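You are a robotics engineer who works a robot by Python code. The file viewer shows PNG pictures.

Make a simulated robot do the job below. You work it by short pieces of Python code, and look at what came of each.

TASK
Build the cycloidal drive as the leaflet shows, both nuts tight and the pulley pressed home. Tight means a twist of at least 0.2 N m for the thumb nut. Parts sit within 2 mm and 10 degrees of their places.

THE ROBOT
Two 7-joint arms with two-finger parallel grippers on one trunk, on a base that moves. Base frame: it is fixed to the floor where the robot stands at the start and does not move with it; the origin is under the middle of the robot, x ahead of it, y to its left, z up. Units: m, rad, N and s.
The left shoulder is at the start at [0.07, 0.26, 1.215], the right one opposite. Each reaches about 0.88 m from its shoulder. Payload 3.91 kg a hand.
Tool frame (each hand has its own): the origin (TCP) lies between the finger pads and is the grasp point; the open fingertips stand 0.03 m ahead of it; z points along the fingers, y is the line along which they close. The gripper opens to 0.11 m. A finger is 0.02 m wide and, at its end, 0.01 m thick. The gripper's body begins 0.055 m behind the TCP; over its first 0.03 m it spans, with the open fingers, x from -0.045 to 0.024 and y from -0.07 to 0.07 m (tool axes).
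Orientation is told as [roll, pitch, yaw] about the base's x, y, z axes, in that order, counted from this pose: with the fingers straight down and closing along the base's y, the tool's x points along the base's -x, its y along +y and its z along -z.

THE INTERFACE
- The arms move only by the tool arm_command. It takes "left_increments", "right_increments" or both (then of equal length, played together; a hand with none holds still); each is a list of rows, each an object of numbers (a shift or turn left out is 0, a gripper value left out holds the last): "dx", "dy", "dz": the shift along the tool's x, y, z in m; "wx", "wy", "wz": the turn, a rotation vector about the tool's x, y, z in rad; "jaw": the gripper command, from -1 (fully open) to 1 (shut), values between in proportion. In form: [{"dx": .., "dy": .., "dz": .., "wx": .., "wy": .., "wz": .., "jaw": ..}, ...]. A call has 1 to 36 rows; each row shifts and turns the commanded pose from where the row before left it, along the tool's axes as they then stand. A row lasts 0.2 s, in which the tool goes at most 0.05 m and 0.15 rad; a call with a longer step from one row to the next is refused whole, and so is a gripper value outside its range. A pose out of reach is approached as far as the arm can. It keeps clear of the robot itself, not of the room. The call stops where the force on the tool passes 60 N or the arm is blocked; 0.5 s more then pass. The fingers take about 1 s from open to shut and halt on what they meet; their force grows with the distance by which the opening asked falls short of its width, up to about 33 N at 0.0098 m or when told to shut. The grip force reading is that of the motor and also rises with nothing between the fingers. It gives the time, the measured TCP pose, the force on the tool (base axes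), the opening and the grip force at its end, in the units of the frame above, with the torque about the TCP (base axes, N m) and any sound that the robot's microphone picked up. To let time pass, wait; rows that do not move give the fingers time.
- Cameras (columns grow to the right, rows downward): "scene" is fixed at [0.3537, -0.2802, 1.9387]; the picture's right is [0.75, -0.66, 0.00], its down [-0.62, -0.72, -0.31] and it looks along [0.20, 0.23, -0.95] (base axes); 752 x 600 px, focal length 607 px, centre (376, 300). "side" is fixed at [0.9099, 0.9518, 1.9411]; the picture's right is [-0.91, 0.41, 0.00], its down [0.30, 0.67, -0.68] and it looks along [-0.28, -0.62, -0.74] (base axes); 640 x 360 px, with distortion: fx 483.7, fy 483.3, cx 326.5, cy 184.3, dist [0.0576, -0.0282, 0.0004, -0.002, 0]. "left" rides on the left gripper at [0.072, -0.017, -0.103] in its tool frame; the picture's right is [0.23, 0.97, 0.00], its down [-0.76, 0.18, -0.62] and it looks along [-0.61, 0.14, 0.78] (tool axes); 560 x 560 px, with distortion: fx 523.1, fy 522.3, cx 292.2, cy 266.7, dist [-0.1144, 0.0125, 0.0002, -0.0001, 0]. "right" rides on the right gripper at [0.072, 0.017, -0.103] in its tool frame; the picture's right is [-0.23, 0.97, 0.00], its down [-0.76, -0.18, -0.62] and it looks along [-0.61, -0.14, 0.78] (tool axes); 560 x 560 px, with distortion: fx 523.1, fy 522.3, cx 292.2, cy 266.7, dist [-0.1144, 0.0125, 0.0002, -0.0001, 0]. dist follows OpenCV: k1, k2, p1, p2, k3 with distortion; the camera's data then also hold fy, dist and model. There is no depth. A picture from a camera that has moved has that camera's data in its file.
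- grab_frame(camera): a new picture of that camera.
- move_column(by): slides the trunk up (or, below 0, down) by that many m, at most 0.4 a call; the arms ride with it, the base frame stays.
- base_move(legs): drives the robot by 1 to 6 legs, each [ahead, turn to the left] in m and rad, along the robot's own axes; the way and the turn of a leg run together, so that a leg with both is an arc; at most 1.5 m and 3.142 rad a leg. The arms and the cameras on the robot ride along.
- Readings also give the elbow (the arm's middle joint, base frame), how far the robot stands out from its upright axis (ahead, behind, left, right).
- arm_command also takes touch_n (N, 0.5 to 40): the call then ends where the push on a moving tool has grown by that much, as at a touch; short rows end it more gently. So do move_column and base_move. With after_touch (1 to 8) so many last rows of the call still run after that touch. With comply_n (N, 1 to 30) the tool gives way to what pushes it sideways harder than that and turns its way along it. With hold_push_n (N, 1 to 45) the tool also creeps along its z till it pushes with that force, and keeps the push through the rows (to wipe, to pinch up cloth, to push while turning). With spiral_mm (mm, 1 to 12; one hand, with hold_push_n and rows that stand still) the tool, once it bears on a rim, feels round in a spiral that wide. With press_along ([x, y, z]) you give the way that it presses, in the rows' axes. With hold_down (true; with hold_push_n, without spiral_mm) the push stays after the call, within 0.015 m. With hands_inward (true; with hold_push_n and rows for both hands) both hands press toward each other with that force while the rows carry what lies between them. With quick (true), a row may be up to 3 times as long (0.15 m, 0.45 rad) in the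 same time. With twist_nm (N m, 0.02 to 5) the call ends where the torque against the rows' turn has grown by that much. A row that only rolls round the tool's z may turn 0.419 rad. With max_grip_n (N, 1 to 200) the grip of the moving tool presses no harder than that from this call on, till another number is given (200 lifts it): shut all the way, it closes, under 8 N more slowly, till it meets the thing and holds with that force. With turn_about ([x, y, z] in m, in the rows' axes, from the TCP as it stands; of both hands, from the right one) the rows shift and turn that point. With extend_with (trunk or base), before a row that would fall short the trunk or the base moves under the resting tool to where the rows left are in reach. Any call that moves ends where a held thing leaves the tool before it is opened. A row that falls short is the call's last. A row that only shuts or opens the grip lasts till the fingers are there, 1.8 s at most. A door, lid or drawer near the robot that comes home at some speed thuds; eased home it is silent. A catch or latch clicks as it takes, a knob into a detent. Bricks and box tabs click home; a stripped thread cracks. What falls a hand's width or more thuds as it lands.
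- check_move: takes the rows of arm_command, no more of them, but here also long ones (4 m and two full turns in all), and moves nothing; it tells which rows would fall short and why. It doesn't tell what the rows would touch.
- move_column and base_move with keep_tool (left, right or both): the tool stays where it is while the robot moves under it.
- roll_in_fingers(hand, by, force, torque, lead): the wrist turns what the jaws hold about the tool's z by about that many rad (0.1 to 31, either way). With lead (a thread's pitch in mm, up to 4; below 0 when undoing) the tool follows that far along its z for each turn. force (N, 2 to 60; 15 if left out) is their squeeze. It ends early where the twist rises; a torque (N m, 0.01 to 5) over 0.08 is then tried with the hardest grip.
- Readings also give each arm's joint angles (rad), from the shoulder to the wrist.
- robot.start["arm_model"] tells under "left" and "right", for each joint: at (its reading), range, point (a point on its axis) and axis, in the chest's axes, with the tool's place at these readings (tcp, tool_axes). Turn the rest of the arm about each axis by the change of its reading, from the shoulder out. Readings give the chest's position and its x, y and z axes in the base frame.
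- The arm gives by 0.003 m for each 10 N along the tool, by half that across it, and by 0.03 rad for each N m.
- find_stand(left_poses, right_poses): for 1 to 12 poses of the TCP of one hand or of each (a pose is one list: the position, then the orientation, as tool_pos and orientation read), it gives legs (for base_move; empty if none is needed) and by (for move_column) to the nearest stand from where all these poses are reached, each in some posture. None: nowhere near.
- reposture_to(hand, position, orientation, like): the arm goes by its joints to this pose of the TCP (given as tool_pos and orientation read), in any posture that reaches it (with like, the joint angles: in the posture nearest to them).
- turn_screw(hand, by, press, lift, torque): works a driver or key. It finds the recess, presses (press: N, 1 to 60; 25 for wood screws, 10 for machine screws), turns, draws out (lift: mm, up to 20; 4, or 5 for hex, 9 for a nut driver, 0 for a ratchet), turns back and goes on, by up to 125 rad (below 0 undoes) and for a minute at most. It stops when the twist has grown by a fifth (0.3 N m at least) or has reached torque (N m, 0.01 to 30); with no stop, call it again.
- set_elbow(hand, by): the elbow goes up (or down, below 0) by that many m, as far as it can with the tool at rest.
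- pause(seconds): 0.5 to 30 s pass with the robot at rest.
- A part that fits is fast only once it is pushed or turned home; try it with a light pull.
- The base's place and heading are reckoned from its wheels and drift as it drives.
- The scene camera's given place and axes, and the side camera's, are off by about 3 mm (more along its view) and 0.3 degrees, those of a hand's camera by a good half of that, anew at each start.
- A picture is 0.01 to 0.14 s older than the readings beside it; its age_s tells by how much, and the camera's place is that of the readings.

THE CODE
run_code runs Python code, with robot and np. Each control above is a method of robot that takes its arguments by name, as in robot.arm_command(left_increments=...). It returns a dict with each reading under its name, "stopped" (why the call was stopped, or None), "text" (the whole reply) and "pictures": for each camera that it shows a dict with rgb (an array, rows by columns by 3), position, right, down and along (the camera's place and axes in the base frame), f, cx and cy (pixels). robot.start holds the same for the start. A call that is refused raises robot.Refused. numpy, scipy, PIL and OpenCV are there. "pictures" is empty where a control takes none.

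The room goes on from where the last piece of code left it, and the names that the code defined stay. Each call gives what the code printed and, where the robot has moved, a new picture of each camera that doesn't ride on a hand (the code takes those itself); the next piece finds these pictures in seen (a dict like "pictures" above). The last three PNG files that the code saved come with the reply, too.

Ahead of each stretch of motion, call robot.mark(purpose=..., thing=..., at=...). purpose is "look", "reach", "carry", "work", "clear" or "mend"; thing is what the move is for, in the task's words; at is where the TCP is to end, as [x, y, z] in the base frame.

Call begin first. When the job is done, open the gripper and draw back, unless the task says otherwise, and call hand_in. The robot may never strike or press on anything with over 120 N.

Request:
begin()

```text
The code runs in /workdir/runs/start0.
time_s: 0.0
left_tool_pos: [0.5475, 0.3166, 1.118]
left_orientation: [0.0, 0.0, 0.002]
left_ft_force: [0.4, -0.4, 0.5]
left_torque: [-0.05, -0.01, -0.02]
left_width: 0.1101
left_finger_force: 0.1
left_joint angles: [2.166, 0.607, -2.032, 1.607, -1.459, 0.475, 2.485]
left_elbow: [0.3478, 0.4534, 1.3873]
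right_tool_pos: [0.3611, -0.1372, 1.1081]
right_orientation: [-0.001, 0.0, -0.002]
right_ft_force: [-0.8, 0.7, 0.2]
right_torque: [-0.04, 0.02, 0.04]
right_width: 0.11
right_finger_force: 0.1
right_joint angles: [2.016, 0.4, -1.456, 2.374, -1.459, 0.489, -2.688]
right_elbow: [0.3928, -0.3817, 1.3725]
trunk travel left (down, up): [-0.725, 0.215]
robot x, y, heading: [-0.0002, -0.0025, -0.006]
stands out: [0.602, 0.284, 0.535, 0.448]
chest position: [0.0005, 0.0001, 1.2149]
chest axes: [[1.0, 0.0, -0.0002], [0.0, 1.0, -0.0001], [0.0002, 0.0001, 1.0]]
at 0 s; pictures: scene, side
```

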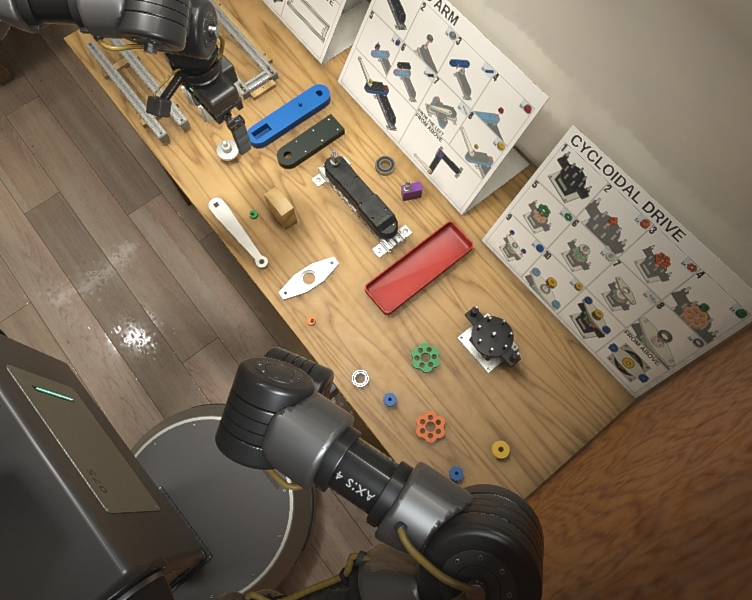

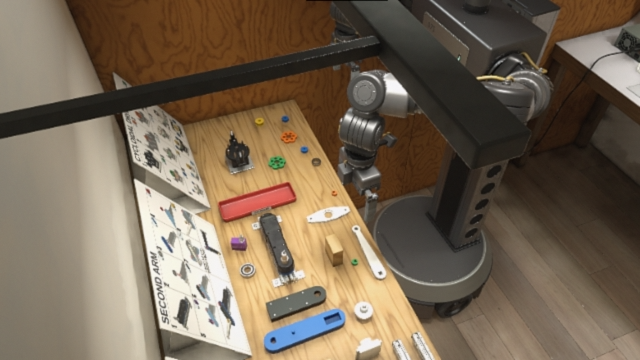

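```python
import os, cv2
from PIL import Image
print(os.getcwd(), robot.start.keys())
print(robot.start['pictures'].keys())
for k,p in robot.start['pictures'].items():
    print(k,{kk:(vv if kk!='rgb' else vv.shape) for kk,vv in p.items()})
def save(rgb,name,box=None,scale=1):
    im=Image.fromarray(rgb)
    if box: im=im.crop(box)
    if scale!=1: im=im.resize((int(im.width*scale),int(im.height*scale)),Image.LANCZOS)
    im.save(name)
sc=robot.start['pictures']['scene']
save(sc['rgb'],'leaf.png',(470,110,752,410),4)
r=robot.grab_frame(camera='right'); l=robot.grab_frame(camera='left')
print(r.keys()); print(r['text'])
save(r['pictures']['right']['rgb'],'r.png',None,1.5)
save(l['pictures']['left']['rgb'],'l.png',None,1.5)
print(robot.start['arm_model'])
```

```text
/workdir/runs/start0 dict_keys(['stopped', 'text', 'time_s', 'left_tool_pos', 'left_orientation', 'left_ft_force', 'left_torque', 'left_width', 'left_finger_force', 'left_joint angles', 'left_elbow', 'right_tool_pos', 'right_orientation', 'right_ft_force', 'right_torque', 'right_width', 'right_finger_force', 'right_joint angles', 'right_elbow', 'trunk travel left (down, up)', 'robot x, y, heading', 'stands out', 'chest position', 'chest axes', 'pictures', 'arm_model'])
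dict_keys(['scene', 'right', 'left', 'side'])
scene {'position': array([ 0.3537, -0.2802,  1.9387]), 'right': array([ 0.7539, -0.657 ,  0.    ]), 'down': array([-0.6248, -0.7169, -0.3093]), 'along': array([ 0.2032,  0.2332, -0.951 ]), 'f': 607.4, 'cx': 376.0, 'cy': 300.0, 'age_s': 0.076, 'rgb': (600, 752, 3)}
right {'position': array([ 0.2881, -0.1211,  1.2104]), 'right': array([2.260e-01, 9.741e-01, 6.000e-04]), 'down': array([ 0.7624, -0.1773,  0.6224]), 'along': array([ 0.6063, -0.1402, -0.7827]), 'f': 523.1, 'cx': 292.2, 'cy': 266.7, 'fy': 522.3, 'dist': array([-1.144e-01,  1.250e-02,  2.000e-04, -1.000e-04,  0.000e+00]), 'model': 'radial', 'age_s': 0.097, 'rgb': (560, 560, 3)}
left {'position': array([0.4762, 0.2985, 1.2223]), 'right': array([-2.264e-01,  9.740e-01,  1.000e-04]), 'down': array([0.7625, 0.1772, 0.6222]), 'along': array([ 0.606 ,  0.1409, -0.7828]), 'f': 523.1, 'cx': 292.2, 'cy': 266.7, 'fy': 522.3, 'dist': array([-1.144e-01,  1.250e-02,  2.000e-04, -1.000e-04,  0.000e+00]), 'model': 'radial', 'age_s': 0.077, 'rgb': (560, 560, 3)}
side {'position': array([0.9099, 0.9518, 1.9411]), 'right': array([-0.9131,  0.4077,  0.    ]), 'down': array([ 0.3008,  0.6737, -0.675 ]), 'along': array([-0.2752, -0.6163, -0.7378]), 'f': 483.7, 'cx': 326.5, 'cy': 184.3, 'fy': 483.3, 'dist': array([ 0.0576, -0.0282,  0.0004, -0.002 ,  0.    ]), 'model': 'radial', 'age_s': 0.09, 'rgb': (360, 640, 3)}
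dict_keys(['stopped', 'text', 'taken', 'pictures'])
taken
{'left': {'at': [2.16543, 0.6079, -2.03121, 1.60797, -1.45997, 0.47421, 2.48483], 'range': [[-1.15192, 2.96706], [-0.40143, 2.56563], [-2.56563, 2.56563], [0.03491, 2.51327], [-1.46608, 1.46608], [-2.00713, 2.00713], [-3.00197, 3.00197]], 'point': [[0.0698, 0.1877, 0.0001], [0.0698, 0.2601, 0.0001], [0.147, 0.3249, 0.0523], [0.3479, 0.4534, 0.1716], [0.5199, 0.2948, 0.1629], [0.5479, 0.3164, 0.094], [0.5479, 0.3164, 0.039]], 'axis': [[0.0, -1.0, -0.0001], [-0.5603, -0.0001, 0.8283], [-0.6799, -0.5711, -0.4599], [0.2918, 0.3647, -0.8842], [-0.7045, -0.5433, -0.4566], [-0.6107, 0.7919, 0.0], [0.0, 0.0, 1.0]], 'slides': [False, False, False, False, False, False, False], 'tcp': [0.5479, 0.3164, -0.096], 'tool_axes': [[-1.0, -0.0002, 0.0], [-0.0002, 1.0, 0.0], [0.0, 0.0, -1.0]]}, 'right': {'at': [2.01551, 0.39951, -1.45543, 2.37278, -1.45997, 0.48887, -2.68746], 'range': [[-1.15192, 2.96706], [-0.40143, 2.56563], [-2.56563, 2.56563], [0.03491, 2.51327], [-1.46608, 1.46608], [-2.00713, 2.00713], [-3.00197, 3.00197]], 'point': [[0.0698, -0.1879, 0.0001], [0.0698, -0.2602, 0.0001], [0.1642, -0.3044, 0.0451], [0.3937, -0.3791, 0.1585], [0.3279, -0.1545, 0.1505], [0.3606, -0.1385, 0.0821], [0.3606, -0.1385, 0.0271]], 'axis': [[0.0, -1.0, -0.0001], [0.4304, 0.0001, -0.9026], [0.8315, -0.389, 0.3965], [-0.4679, -0.106, 0.8774], [0.7932, 0.3873, 0.4699], [-0.439, 0.8985, 0.0006], [0.0, 0.0006, -1.0]], 'slides': [False, False, False, False, False, False, False], 'tcp': [0.3606, -0.1384, -0.1079], 'tool_axes': [[-1.0, -0.0004, 0.0], [-0.0004, 1.0, 0.0006], [0.0, 0.0006, -1.0]]}}
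at 0 s; pictures: leaf.png, r.png, l.png
```

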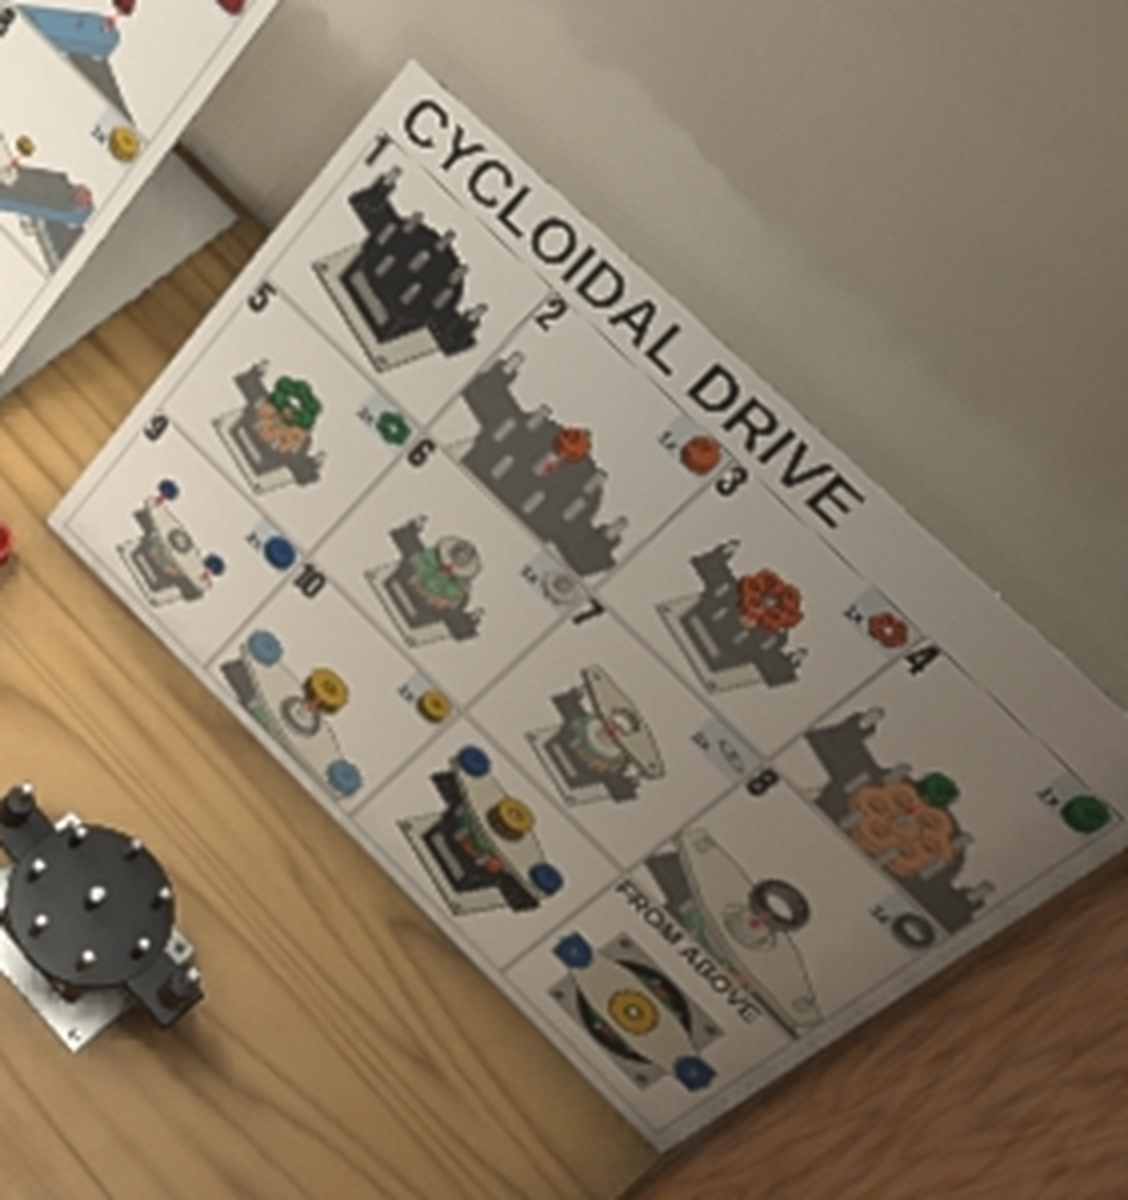

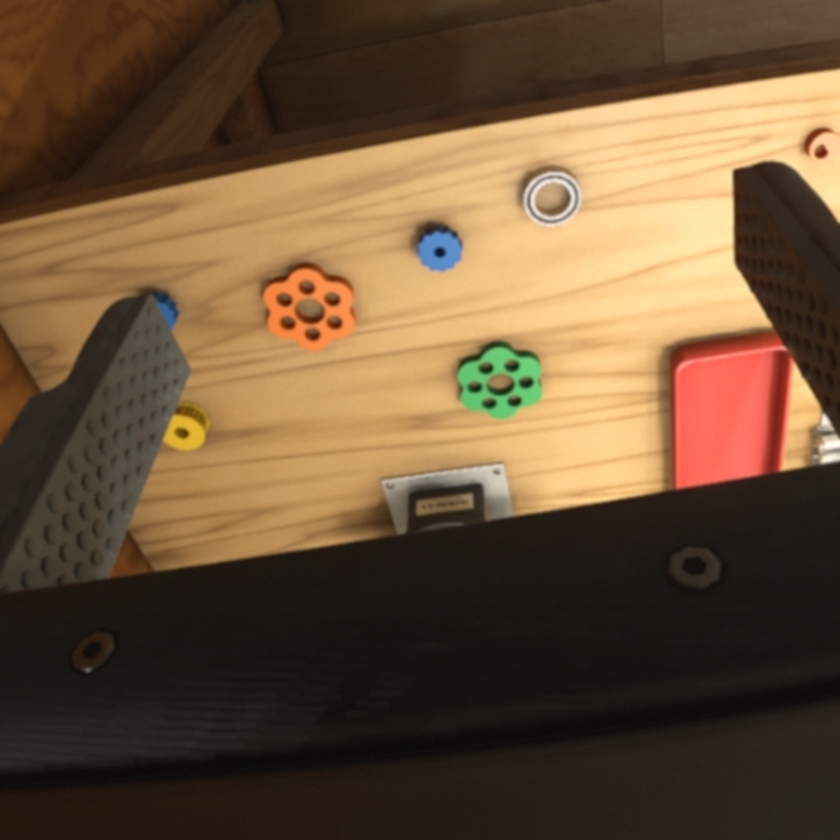

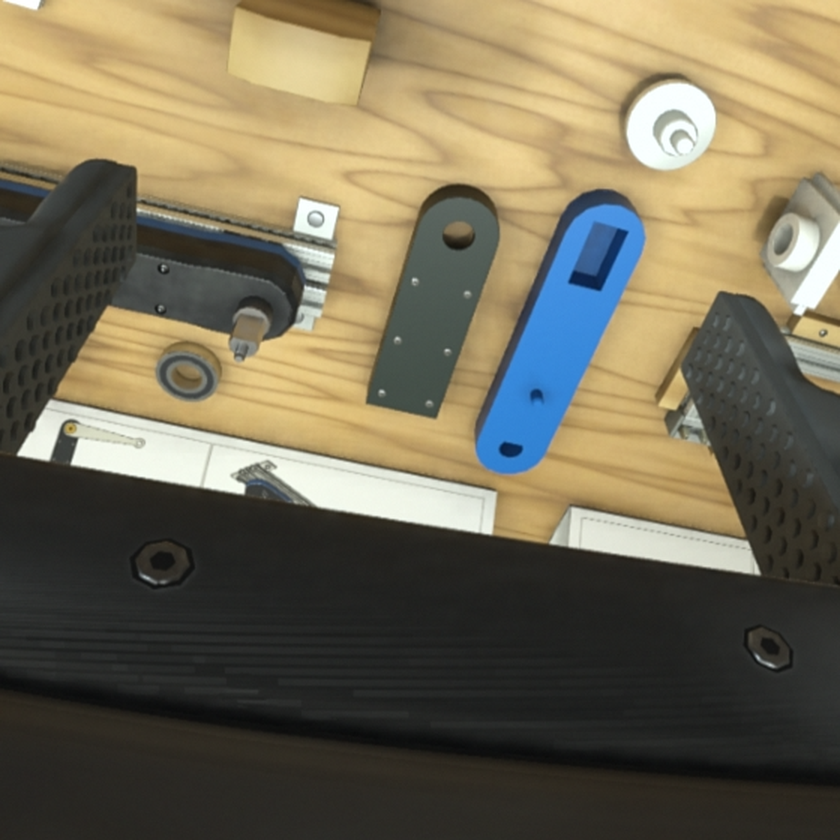

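```python
def avg(cam,n=8):
    ps=[robot.grab_frame(camera=cam)['pictures'][cam] for i in range(n)]
    p=dict(ps[-1]); p['rgb']=np.clip(np.mean([q['rgb'].astype(float) for q in ps],0)+.5,0,255).astype(np.uint8)
    return p
S0=avg('scene',10); D0=avg('side',10); R0=avg('right',6); L0=avg('left',6)
src=np.float32([[470+412/4,110+60/4],[775,315],[470+660/4,110+1150/4],[470+50/4,110+522/4]])
dst=np.float32([[0,0],[1500,0],[1500,1100],[0,1100]])
H=cv2.getPerspectiveTransform(src,dst)
w=cv2.warpPerspective(S0['rgb'],H,(1500,1100),flags=cv2.INTER_CUBIC)
w=np.clip(w.astype(float)*1.5,0,255).astype(np.uint8)
save(w,'leaf.png')
save(S0['rgb'],'s1.png',(190,120,560,500),3.2)
save(D0['rgb'],'s2.png',(100,60,440,360),3.5)
```

```text
at 0 s; pictures: leaf.png, s1.png, s2.png
```

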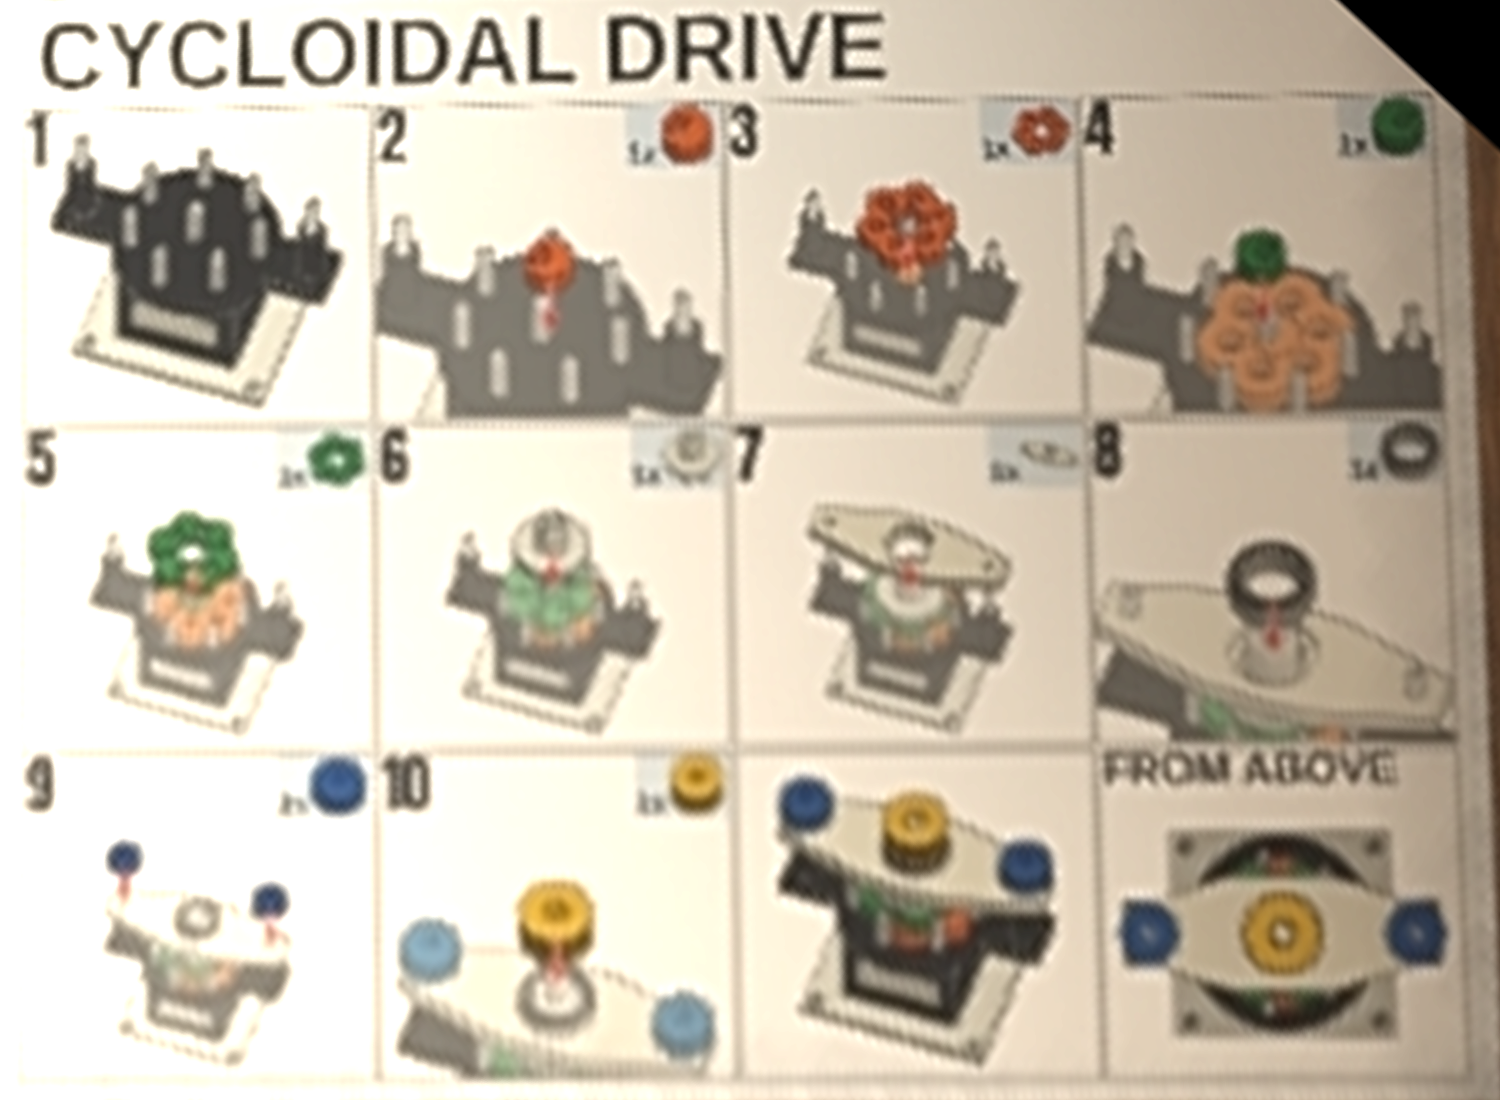

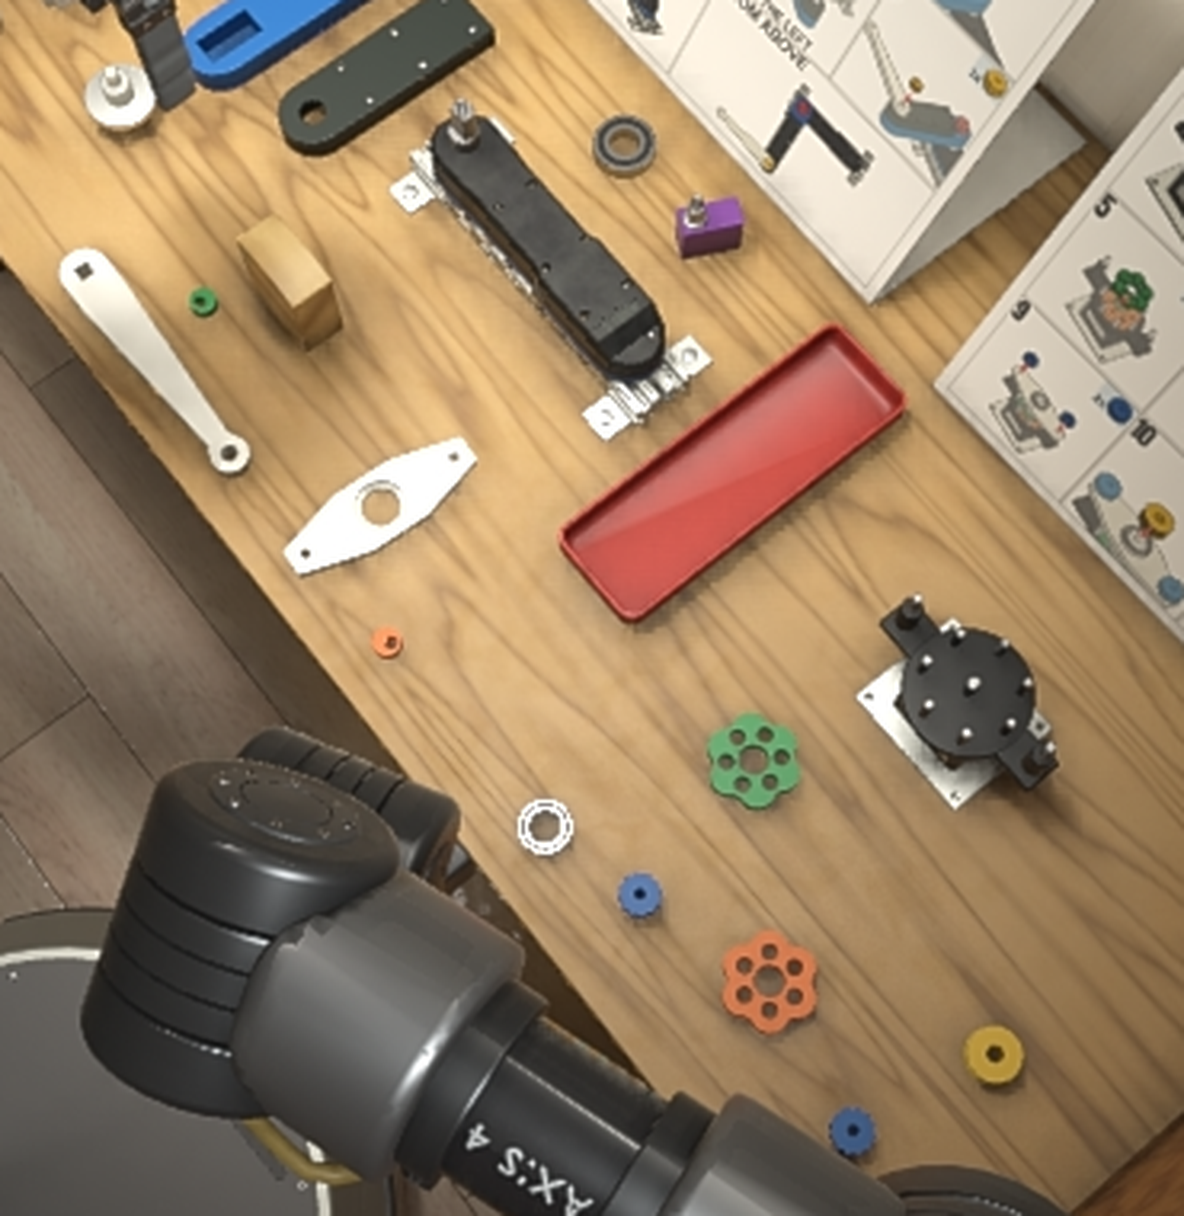

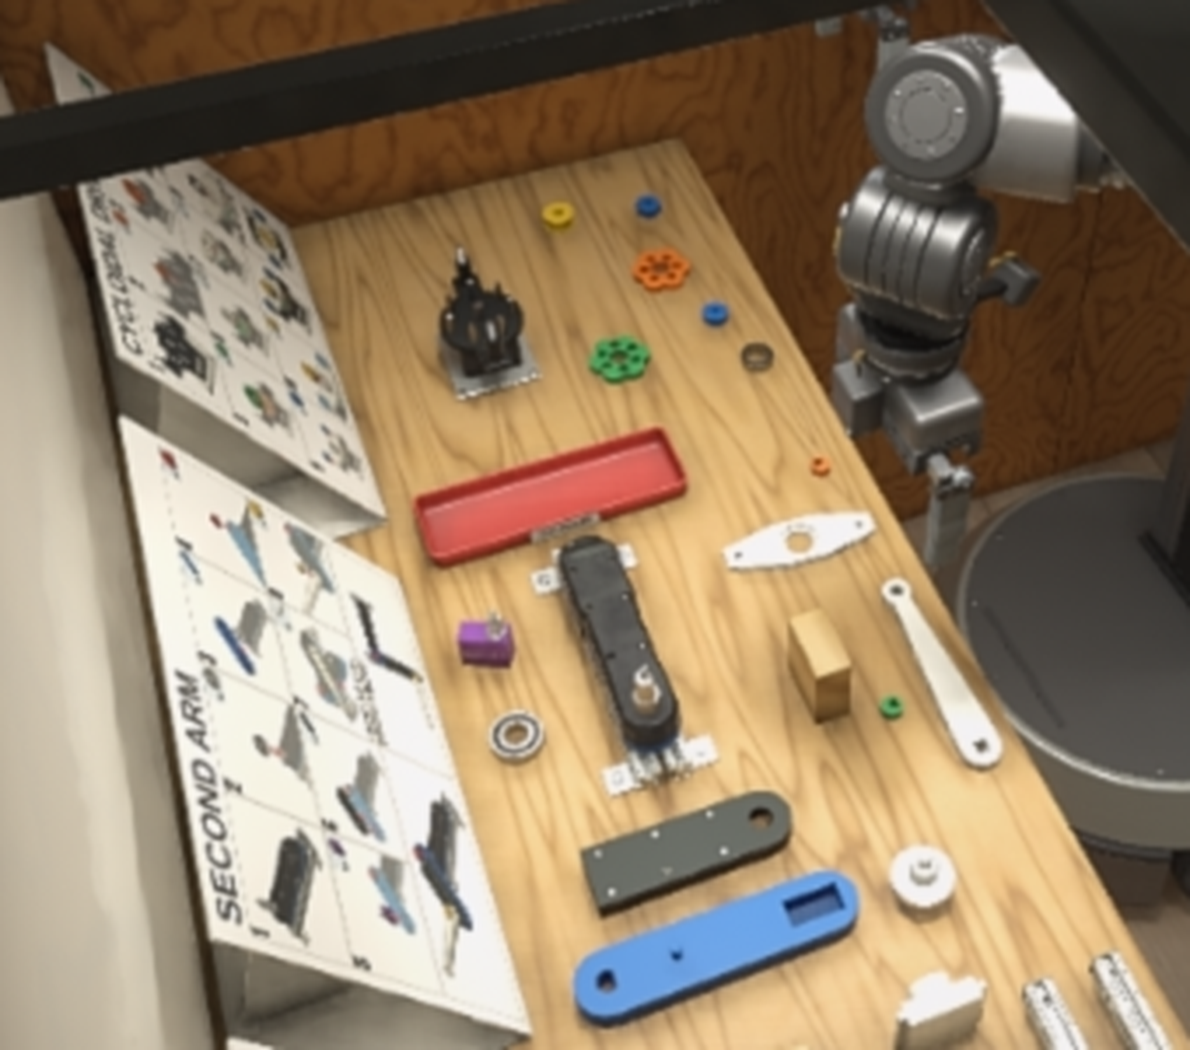

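```python
from scipy.spatial.transform import Rotation as Rot
from scipy.optimize import least_squares
np.set_printoptions(precision=4,suppress=True,linewidth=160)
def K(p): return np.array([[p['f'],0,p['cx']],[0,p.get('fy',p['f']),p['cy']],[0,0,1.]])
def camR(p):
    M=np.array([p['right'],p['down'],p['along']],float).T
    u,s,vt=np.linalg.svd(M); return u@vt
def ray(p,uv):
    uv=np.array(uv,float).reshape(-1,1,2)
    d=np.array(p.get('dist',np.zeros(5)),float)
    n=cv2.undistortPointsIter(uv,K(p),d,None,None,(3,50,1e-10)).reshape(-1,2)
    v=np.c_[n,np.ones(len(n))]@camR(p).T
    v/=np.linalg.norm(v,axis=1)[:,None]
    return v
def proj(p,X):
    X=np.array(X,float).reshape(-1,3)
    c=(X-p['position'])@camR(p)
    x=c[:,0]/c[:,2]; y=c[:,1]/c[:,2]
    k1,k2,p1,p2,k3=p.get('dist',np.zeros(5))
    r2=x*x+y*y; s=1+k1*r2+k2*r2**2+k3*r2**3
    xd=x*s+2*p1*x*y+p2*(r2+2*x*x); yd=y*s+p1*(r2+2*y*y)+2*p2*x*y
    return np.c_[p['f']*xd+p['cx'],p.get('fy',p['f'])*yd+p['cy']]
def onz(p,uv,z):
    v=ray(p,uv); t=(z-p['position'][2])/v[:,2]
    return p['position']+v*t[:,None]
def tri(obs):
    A=np.zeros((3,3)); b=np.zeros(3)
    for p,uv in obs:
        v=ray(p,uv)[0]; M=np.eye(3)-np.outer(v,v); A+=M; b+=M@p['position']
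    X=np.linalg.solve(A,b)
    return X,[np.round(proj(p,X)[0]-uv,1) for p,uv in obs]
s1=lambda x,y:(190+x/3.2-.5,120+y/3.2-.5)
s2=lambda x,y:(100+x/3.5-.5,60+y/3.5-.5)
h=lambda x,y:(x/1.5-.5,y/1.5-.5)
pts={'ocam':[(S0,s1(387,642)),(D0,s2(820,464)),(R0,h(823,145))],
'gcam':[(S0,s1(203,301)),(D0,s2(890,705))],
'odisc':[(S0,s1(769,981)),(D0,s2(661,268)),(R0,h(309,309))],
'gdisc':[(S0,s1(754,760)),(D0,s2(619,357)),(R0,h(500,382))],
'bear':[(S0,s1(545,827)),(D0,s2(757,354)),(R0,h(552,198))],
'nut1':[(S0,s1(640,894)),(D0,s2(715,311)),(R0,h(440,251))],
'nut2':[(S0,s1(853,1131)),(D0,s2(648,203))],
'pul':[(S0,s1(995,1054)),(D0,s2(558,212)),(R0,h(181,433))],
'bridge':[(S0,s1(380,502)),(D0,s2(799,538))],
'br1':[(S0,s1(305,553)),(D0,s2(860,524))],
'br2':[(S0,s1(454,457)),(D0,s2(738,555))],
'flange':[(S0,s1(113,72)),(D0,s2(925,863)),(L0,h(683,143))],
'bear2':[(S0,s1(625,143)),(D0,s2(516,733)),(L0,h(188,372))],
'postR':[(S0,s1(1050,748)),(D0,s2(461,251))],
'plate1':[(S0,s1(868,696)),(R0,h(497,471))],
'plate2':[(S0,s1(956,795)),(R0,h(390,485))],
}
for k,o in pts.items(): print(k,*tri(o))
save(R0['rgb'],'r.png',(100,80,560,380),3)
save(L0['rgb'],'l.png',(380,20,520,150),7)
save(S0['rgb'],'s1.png',(445,295,535,385),12)
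```

```text
ocam [0.4759 0.0475 0.8086] [array([ 2. , -0.3]), array([1.5, 0.1]), array([-0.2,  1.4])]
gcam [0.5315 0.3011 0.8089] [array([ 2.2, -0.5]), array([ 1.7, -0.1])]
odisc [ 0.5129 -0.2529  0.8099] [array([ 1.9, -0.4]), array([1.2, 0.2]), array([0.2, 0.7])]
gdisc [ 0.5939 -0.1519  0.8091] [array([ 1.9, -0.5]), array([1.3, 0.3]), array([-0.3,  1. ])]
bear [ 0.4741 -0.1012  0.8116] [array([ 1.9, -0.5]), array([1.2, 0.1]), array([-0.2,  0.6])]
nut1 [ 0.4897 -0.1674  0.8161] [array([ 1.9, -0.6]), array([1.2, 0.1]), array([-0.4,  0.6])]
nut2 [ 0.4919 -0.3439  0.8173] [array([ 2.1, -0.7]), array([1.1, 0.1])]
pul [ 0.5807 -0.3663  0.8175] [array([ 2.2, -0.6]), array([1.2, 0.3]), array([0. , 0.4])]
bridge [0.5295 0.1193 0.8121] [array([ 2. , -0.6]), array([ 1.4, -0. ])]
br1 [0.4741 0.1245 0.8096] [array([ 2. , -0.5]), array([ 1.3, -0. ])]
br2 [0.5836 0.1132 0.8094] [array([ 2. , -0.6]), array([1.4, 0. ])]
flange [0.5808 0.4496 0.8446] [array([2.2, 0.1]), array([ 1.1, -0.3]), array([ 2.9, -0.2])]
bear2 [0.809  0.2075 0.8122] [array([ 2., -0.]), array([1.7, 0. ]), array([1.1, 1.5])]
postR [ 0.7036 -0.263   0.8919] [array([ 1.6, -0.6]), array([0.9, 0.2])]
plate1 [ 0.6678 -0.1669  0.8115] [array([0.1, 0.2]), array([0.4, 0.1])]
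plate2 [ 0.6659 -0.2443  0.8095] [array([0. , 0.1]), array([0.2, 0.1])]
at 0 s; pictures: r.png, l.png, s1.png
```

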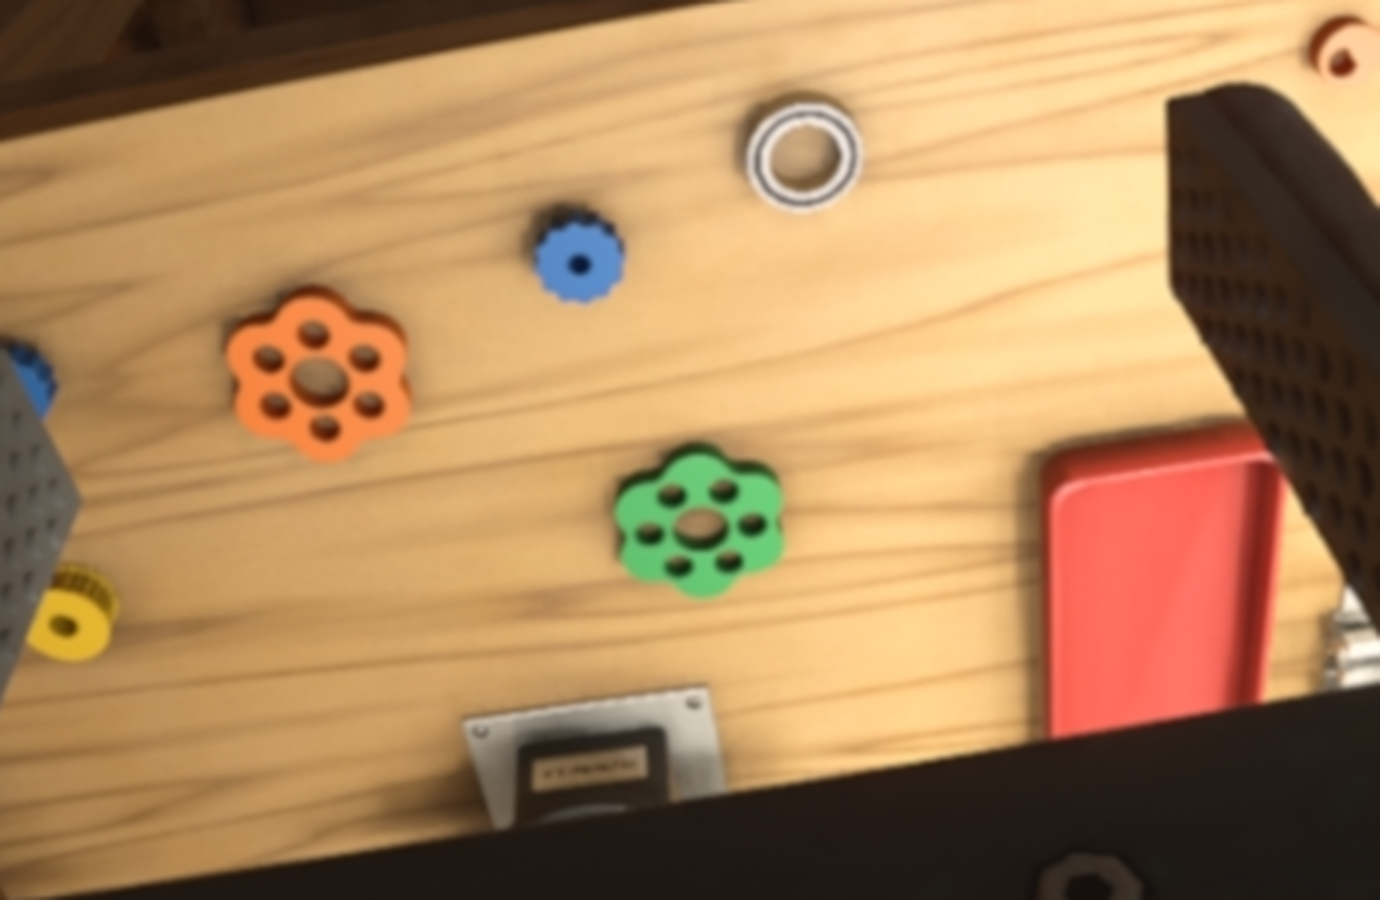

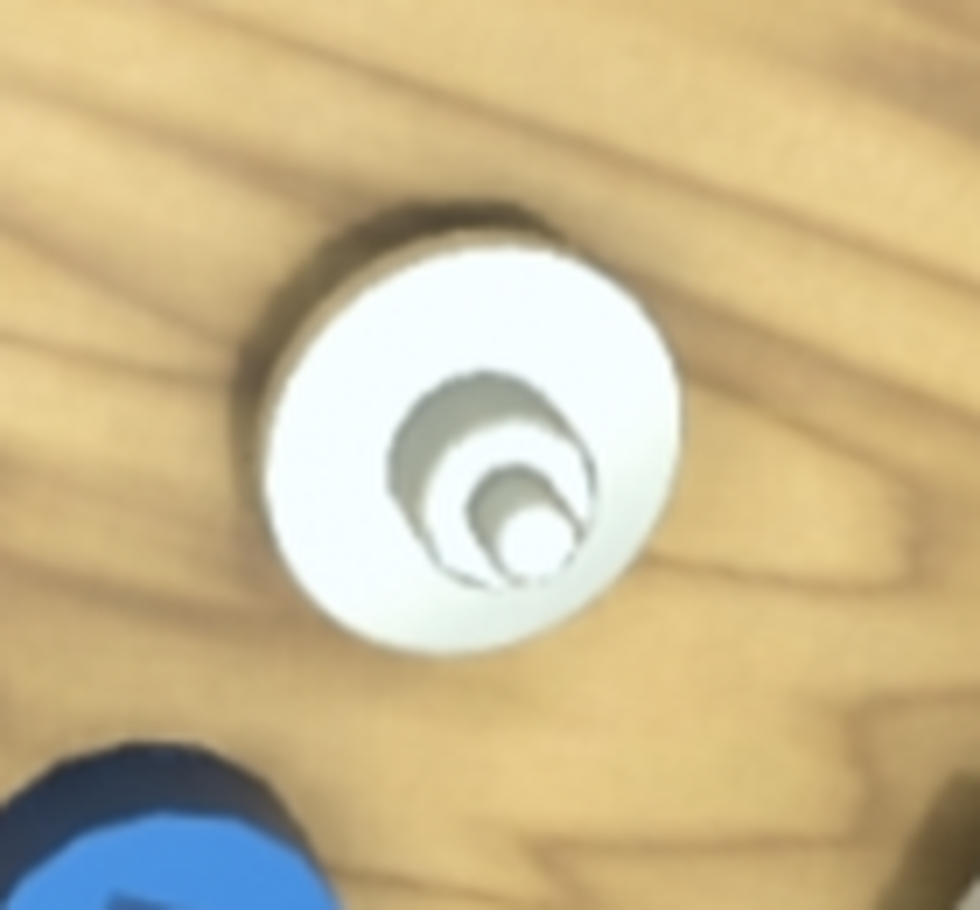

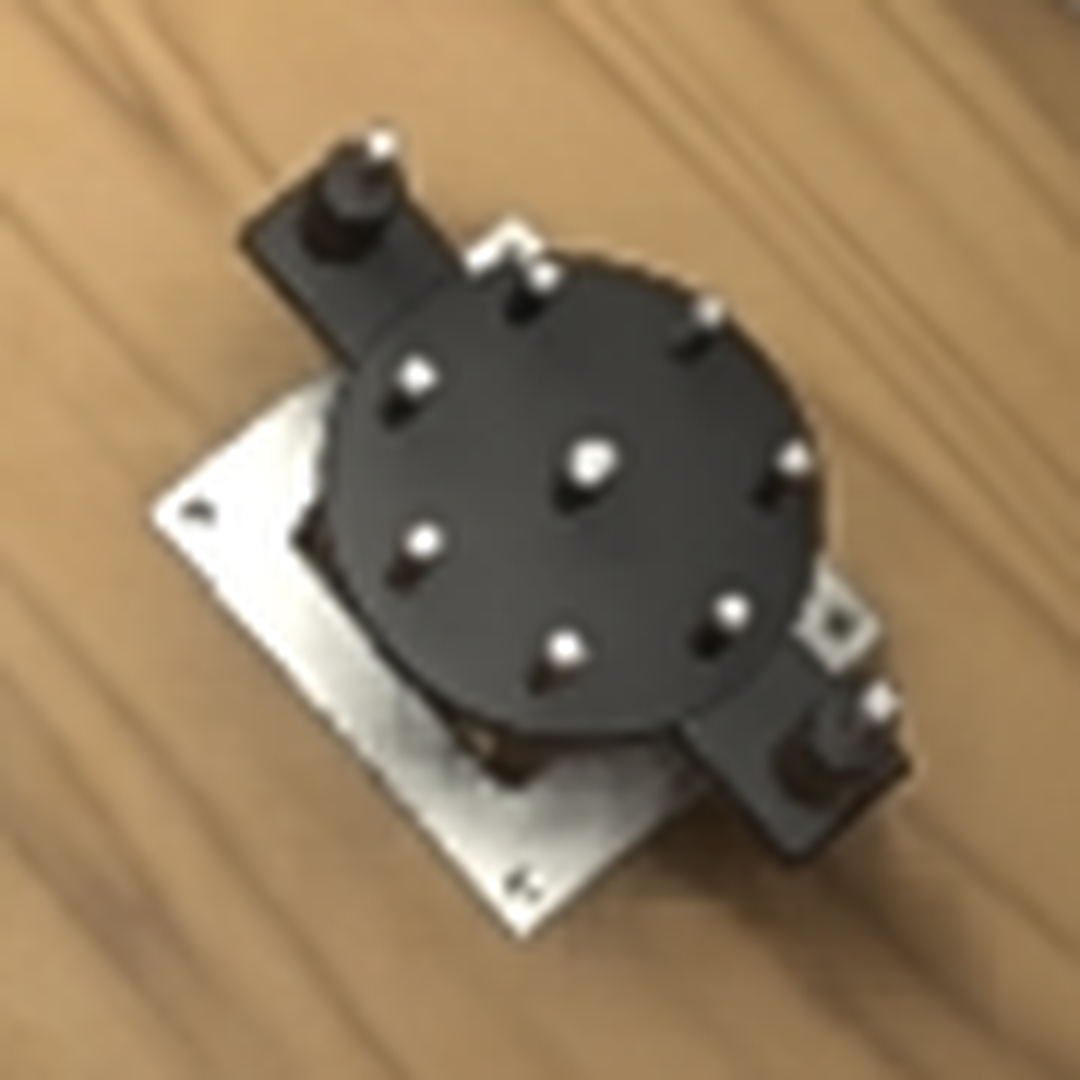

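```python
print('table corners',onz(S0,[(527,497),(637,397),(66,38),(200,205)],0.803))
print('side',onz(D0,[s2(683,140),s2(295,228),s2(1170,1040)],0.803))
print(tri([(S0,(527,497)),(D0,s2(683,140))]))
print('wall floor line',onz(D0,[(365,218),(430,197),(540,158),(380,213)],0.0))
print('leaflet',tri([(S0,(482.5,240.5)),(D0,s2(385,521))]),tri([(S0,(573,125)),(D0,s2(118,355))]))
print('leaflet2',tri([(S0,(462,214)),(D0,s2(398,578))]),tri([(S0,(548,95)),(D0,s2(120,418))]))
b=lambda x,y:(445+x/12-.5,295+y/12-.5)
pins=np.array([b(540,274),b(709,311),b(794,459),b(731,609),b(564,647),b(424,540),b(417,375)])
P=onz(S0,pins,0.878); c=P.mean(0); print(P,c,np.linalg.norm(P-c,axis=1),np.degrees(np.arctan2(*(P-c).T[[1,0]])))
print(onz(S0,[b(593,462)],0.878),onz(S0,[b(381,144),b(878,702)],0.892))
A=[0.703,-0.207]
def pose(x,y,z,yaw=0): return [x,y,z,0,0,yaw]
for name,kw in {'R asm':dict(right_poses=[pose(*A,0.9),pose(*A,0.96)]),
 'R all':dict(right_poses=[pose(*A,0.9),pose(*A,0.97),pose(.581,.45,.86),pose(.581,.45,.95),pose(.53,.3,.835),pose(.476,.047,.835),pose(.49,-.344,.835),pose(.58,-.366,.835)]),
 'both':dict(right_poses=[pose(*A,0.9),pose(*A,0.97),pose(.476,.047,.835),pose(.49,-.344,.835),pose(.58,-.366,.835)],left_poses=[pose(*A,0.9),pose(*A,0.97),pose(.581,.45,.86),pose(.53,.3,.835)])}.items():
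    try: print(name,robot.find_stand(**kw))
    except Exception as e: print(name,e)
save(D0['rgb'],'s2.png',None,2.2)
save(S0['rgb'],'s1.png',None,1.8)
```

```text
table corners [[ 0.5568 -0.4559  0.803 ]
 [ 0.8389 -0.466   0.803 ]
 [ 0.4759  0.9391  0.803 ]
 [ 0.4575  0.3938  0.803 ]]
side [[ 0.4178 -0.4461  0.803 ]
 [ 0.8323 -0.4702  0.803 ]
 [ 0.4786  0.6157  0.803 ]]
(array([ 0.4911, -0.4144,  0.8666]), [array([-36.3,   7.4]), array([-16.6,  -4.1])])
wall floor line [[ 0.1014 -0.3761  0.    ]
 [-0.2782 -0.3625  0.    ]
 [-1.004  -0.3604  0.    ]
 [ 0.0157 -0.3739  0.    ]]
leaflet (array([ 0.8466, -0.0496,  0.8041]), [array([ 1.9, -0.8]), array([1.4, 0.3])]) (array([ 0.9952, -0.0511,  1.0642]), [array([ 2.3, -1.2]), array([1.6, 0.5])])
leaflet2 (array([0.8534, 0.0196, 0.8091]), [array([ 1.7, -0.7]), array([1.3, 0.2])]) (array([1.004 , 0.0166, 1.0674]), [array([ 2.1, -1.2]), array([1.6, 0.5])])
[[ 0.7142 -0.1808  0.878 ]
 [ 0.7294 -0.2018  0.878 ]
 [ 0.7227 -0.2266  0.878 ]
 [ 0.6992 -0.2369  0.878 ]
 [ 0.6763 -0.2246  0.878 ]
 [ 0.672  -0.1991  0.878 ]
 [ 0.6891 -0.18    0.878 ]] [ 0.7004 -0.2071  0.878 ] [0.0297 0.0295 0.0296 0.0298 0.0298 0.0295 0.0294] [  62.34     10.4299  -41.2264  -92.3561 -143.987   164.2526  112.6505]
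[[ 0.6996 -0.2071  0.878 ]] [[ 0.7057 -0.1518  0.892 ]
 [ 0.701  -0.2616  0.892 ]]
R asm {'stopped': None, 'text': 'legs: [[0.15, 0.0]]\nby: 0.0', 'legs': [[0.15, 0.0]], 'by': 0.0, 'pictures': {}}
R all {'stopped': None, 'text': 'legs: [[0.0, 0.983], [0.2704, 0.0], [0.0, -0.459]]\nby: 0.1', 'legs': [[0.0, 0.983], [0.2704, 0.0], [0.0, -0.459]], 'by': 0.1, 'pictures': {}}
both {'stopped': None, 'text': 'legs: [[0.375, 0.0], [0.0, -0.524]]\nby: 0.2', 'legs': [[0.375, 0.0], [0.0, -0.524]], 'by': 0.2, 'pictures': {}}
at 0 s; pictures: scene, side, s2.png, s1.png
```

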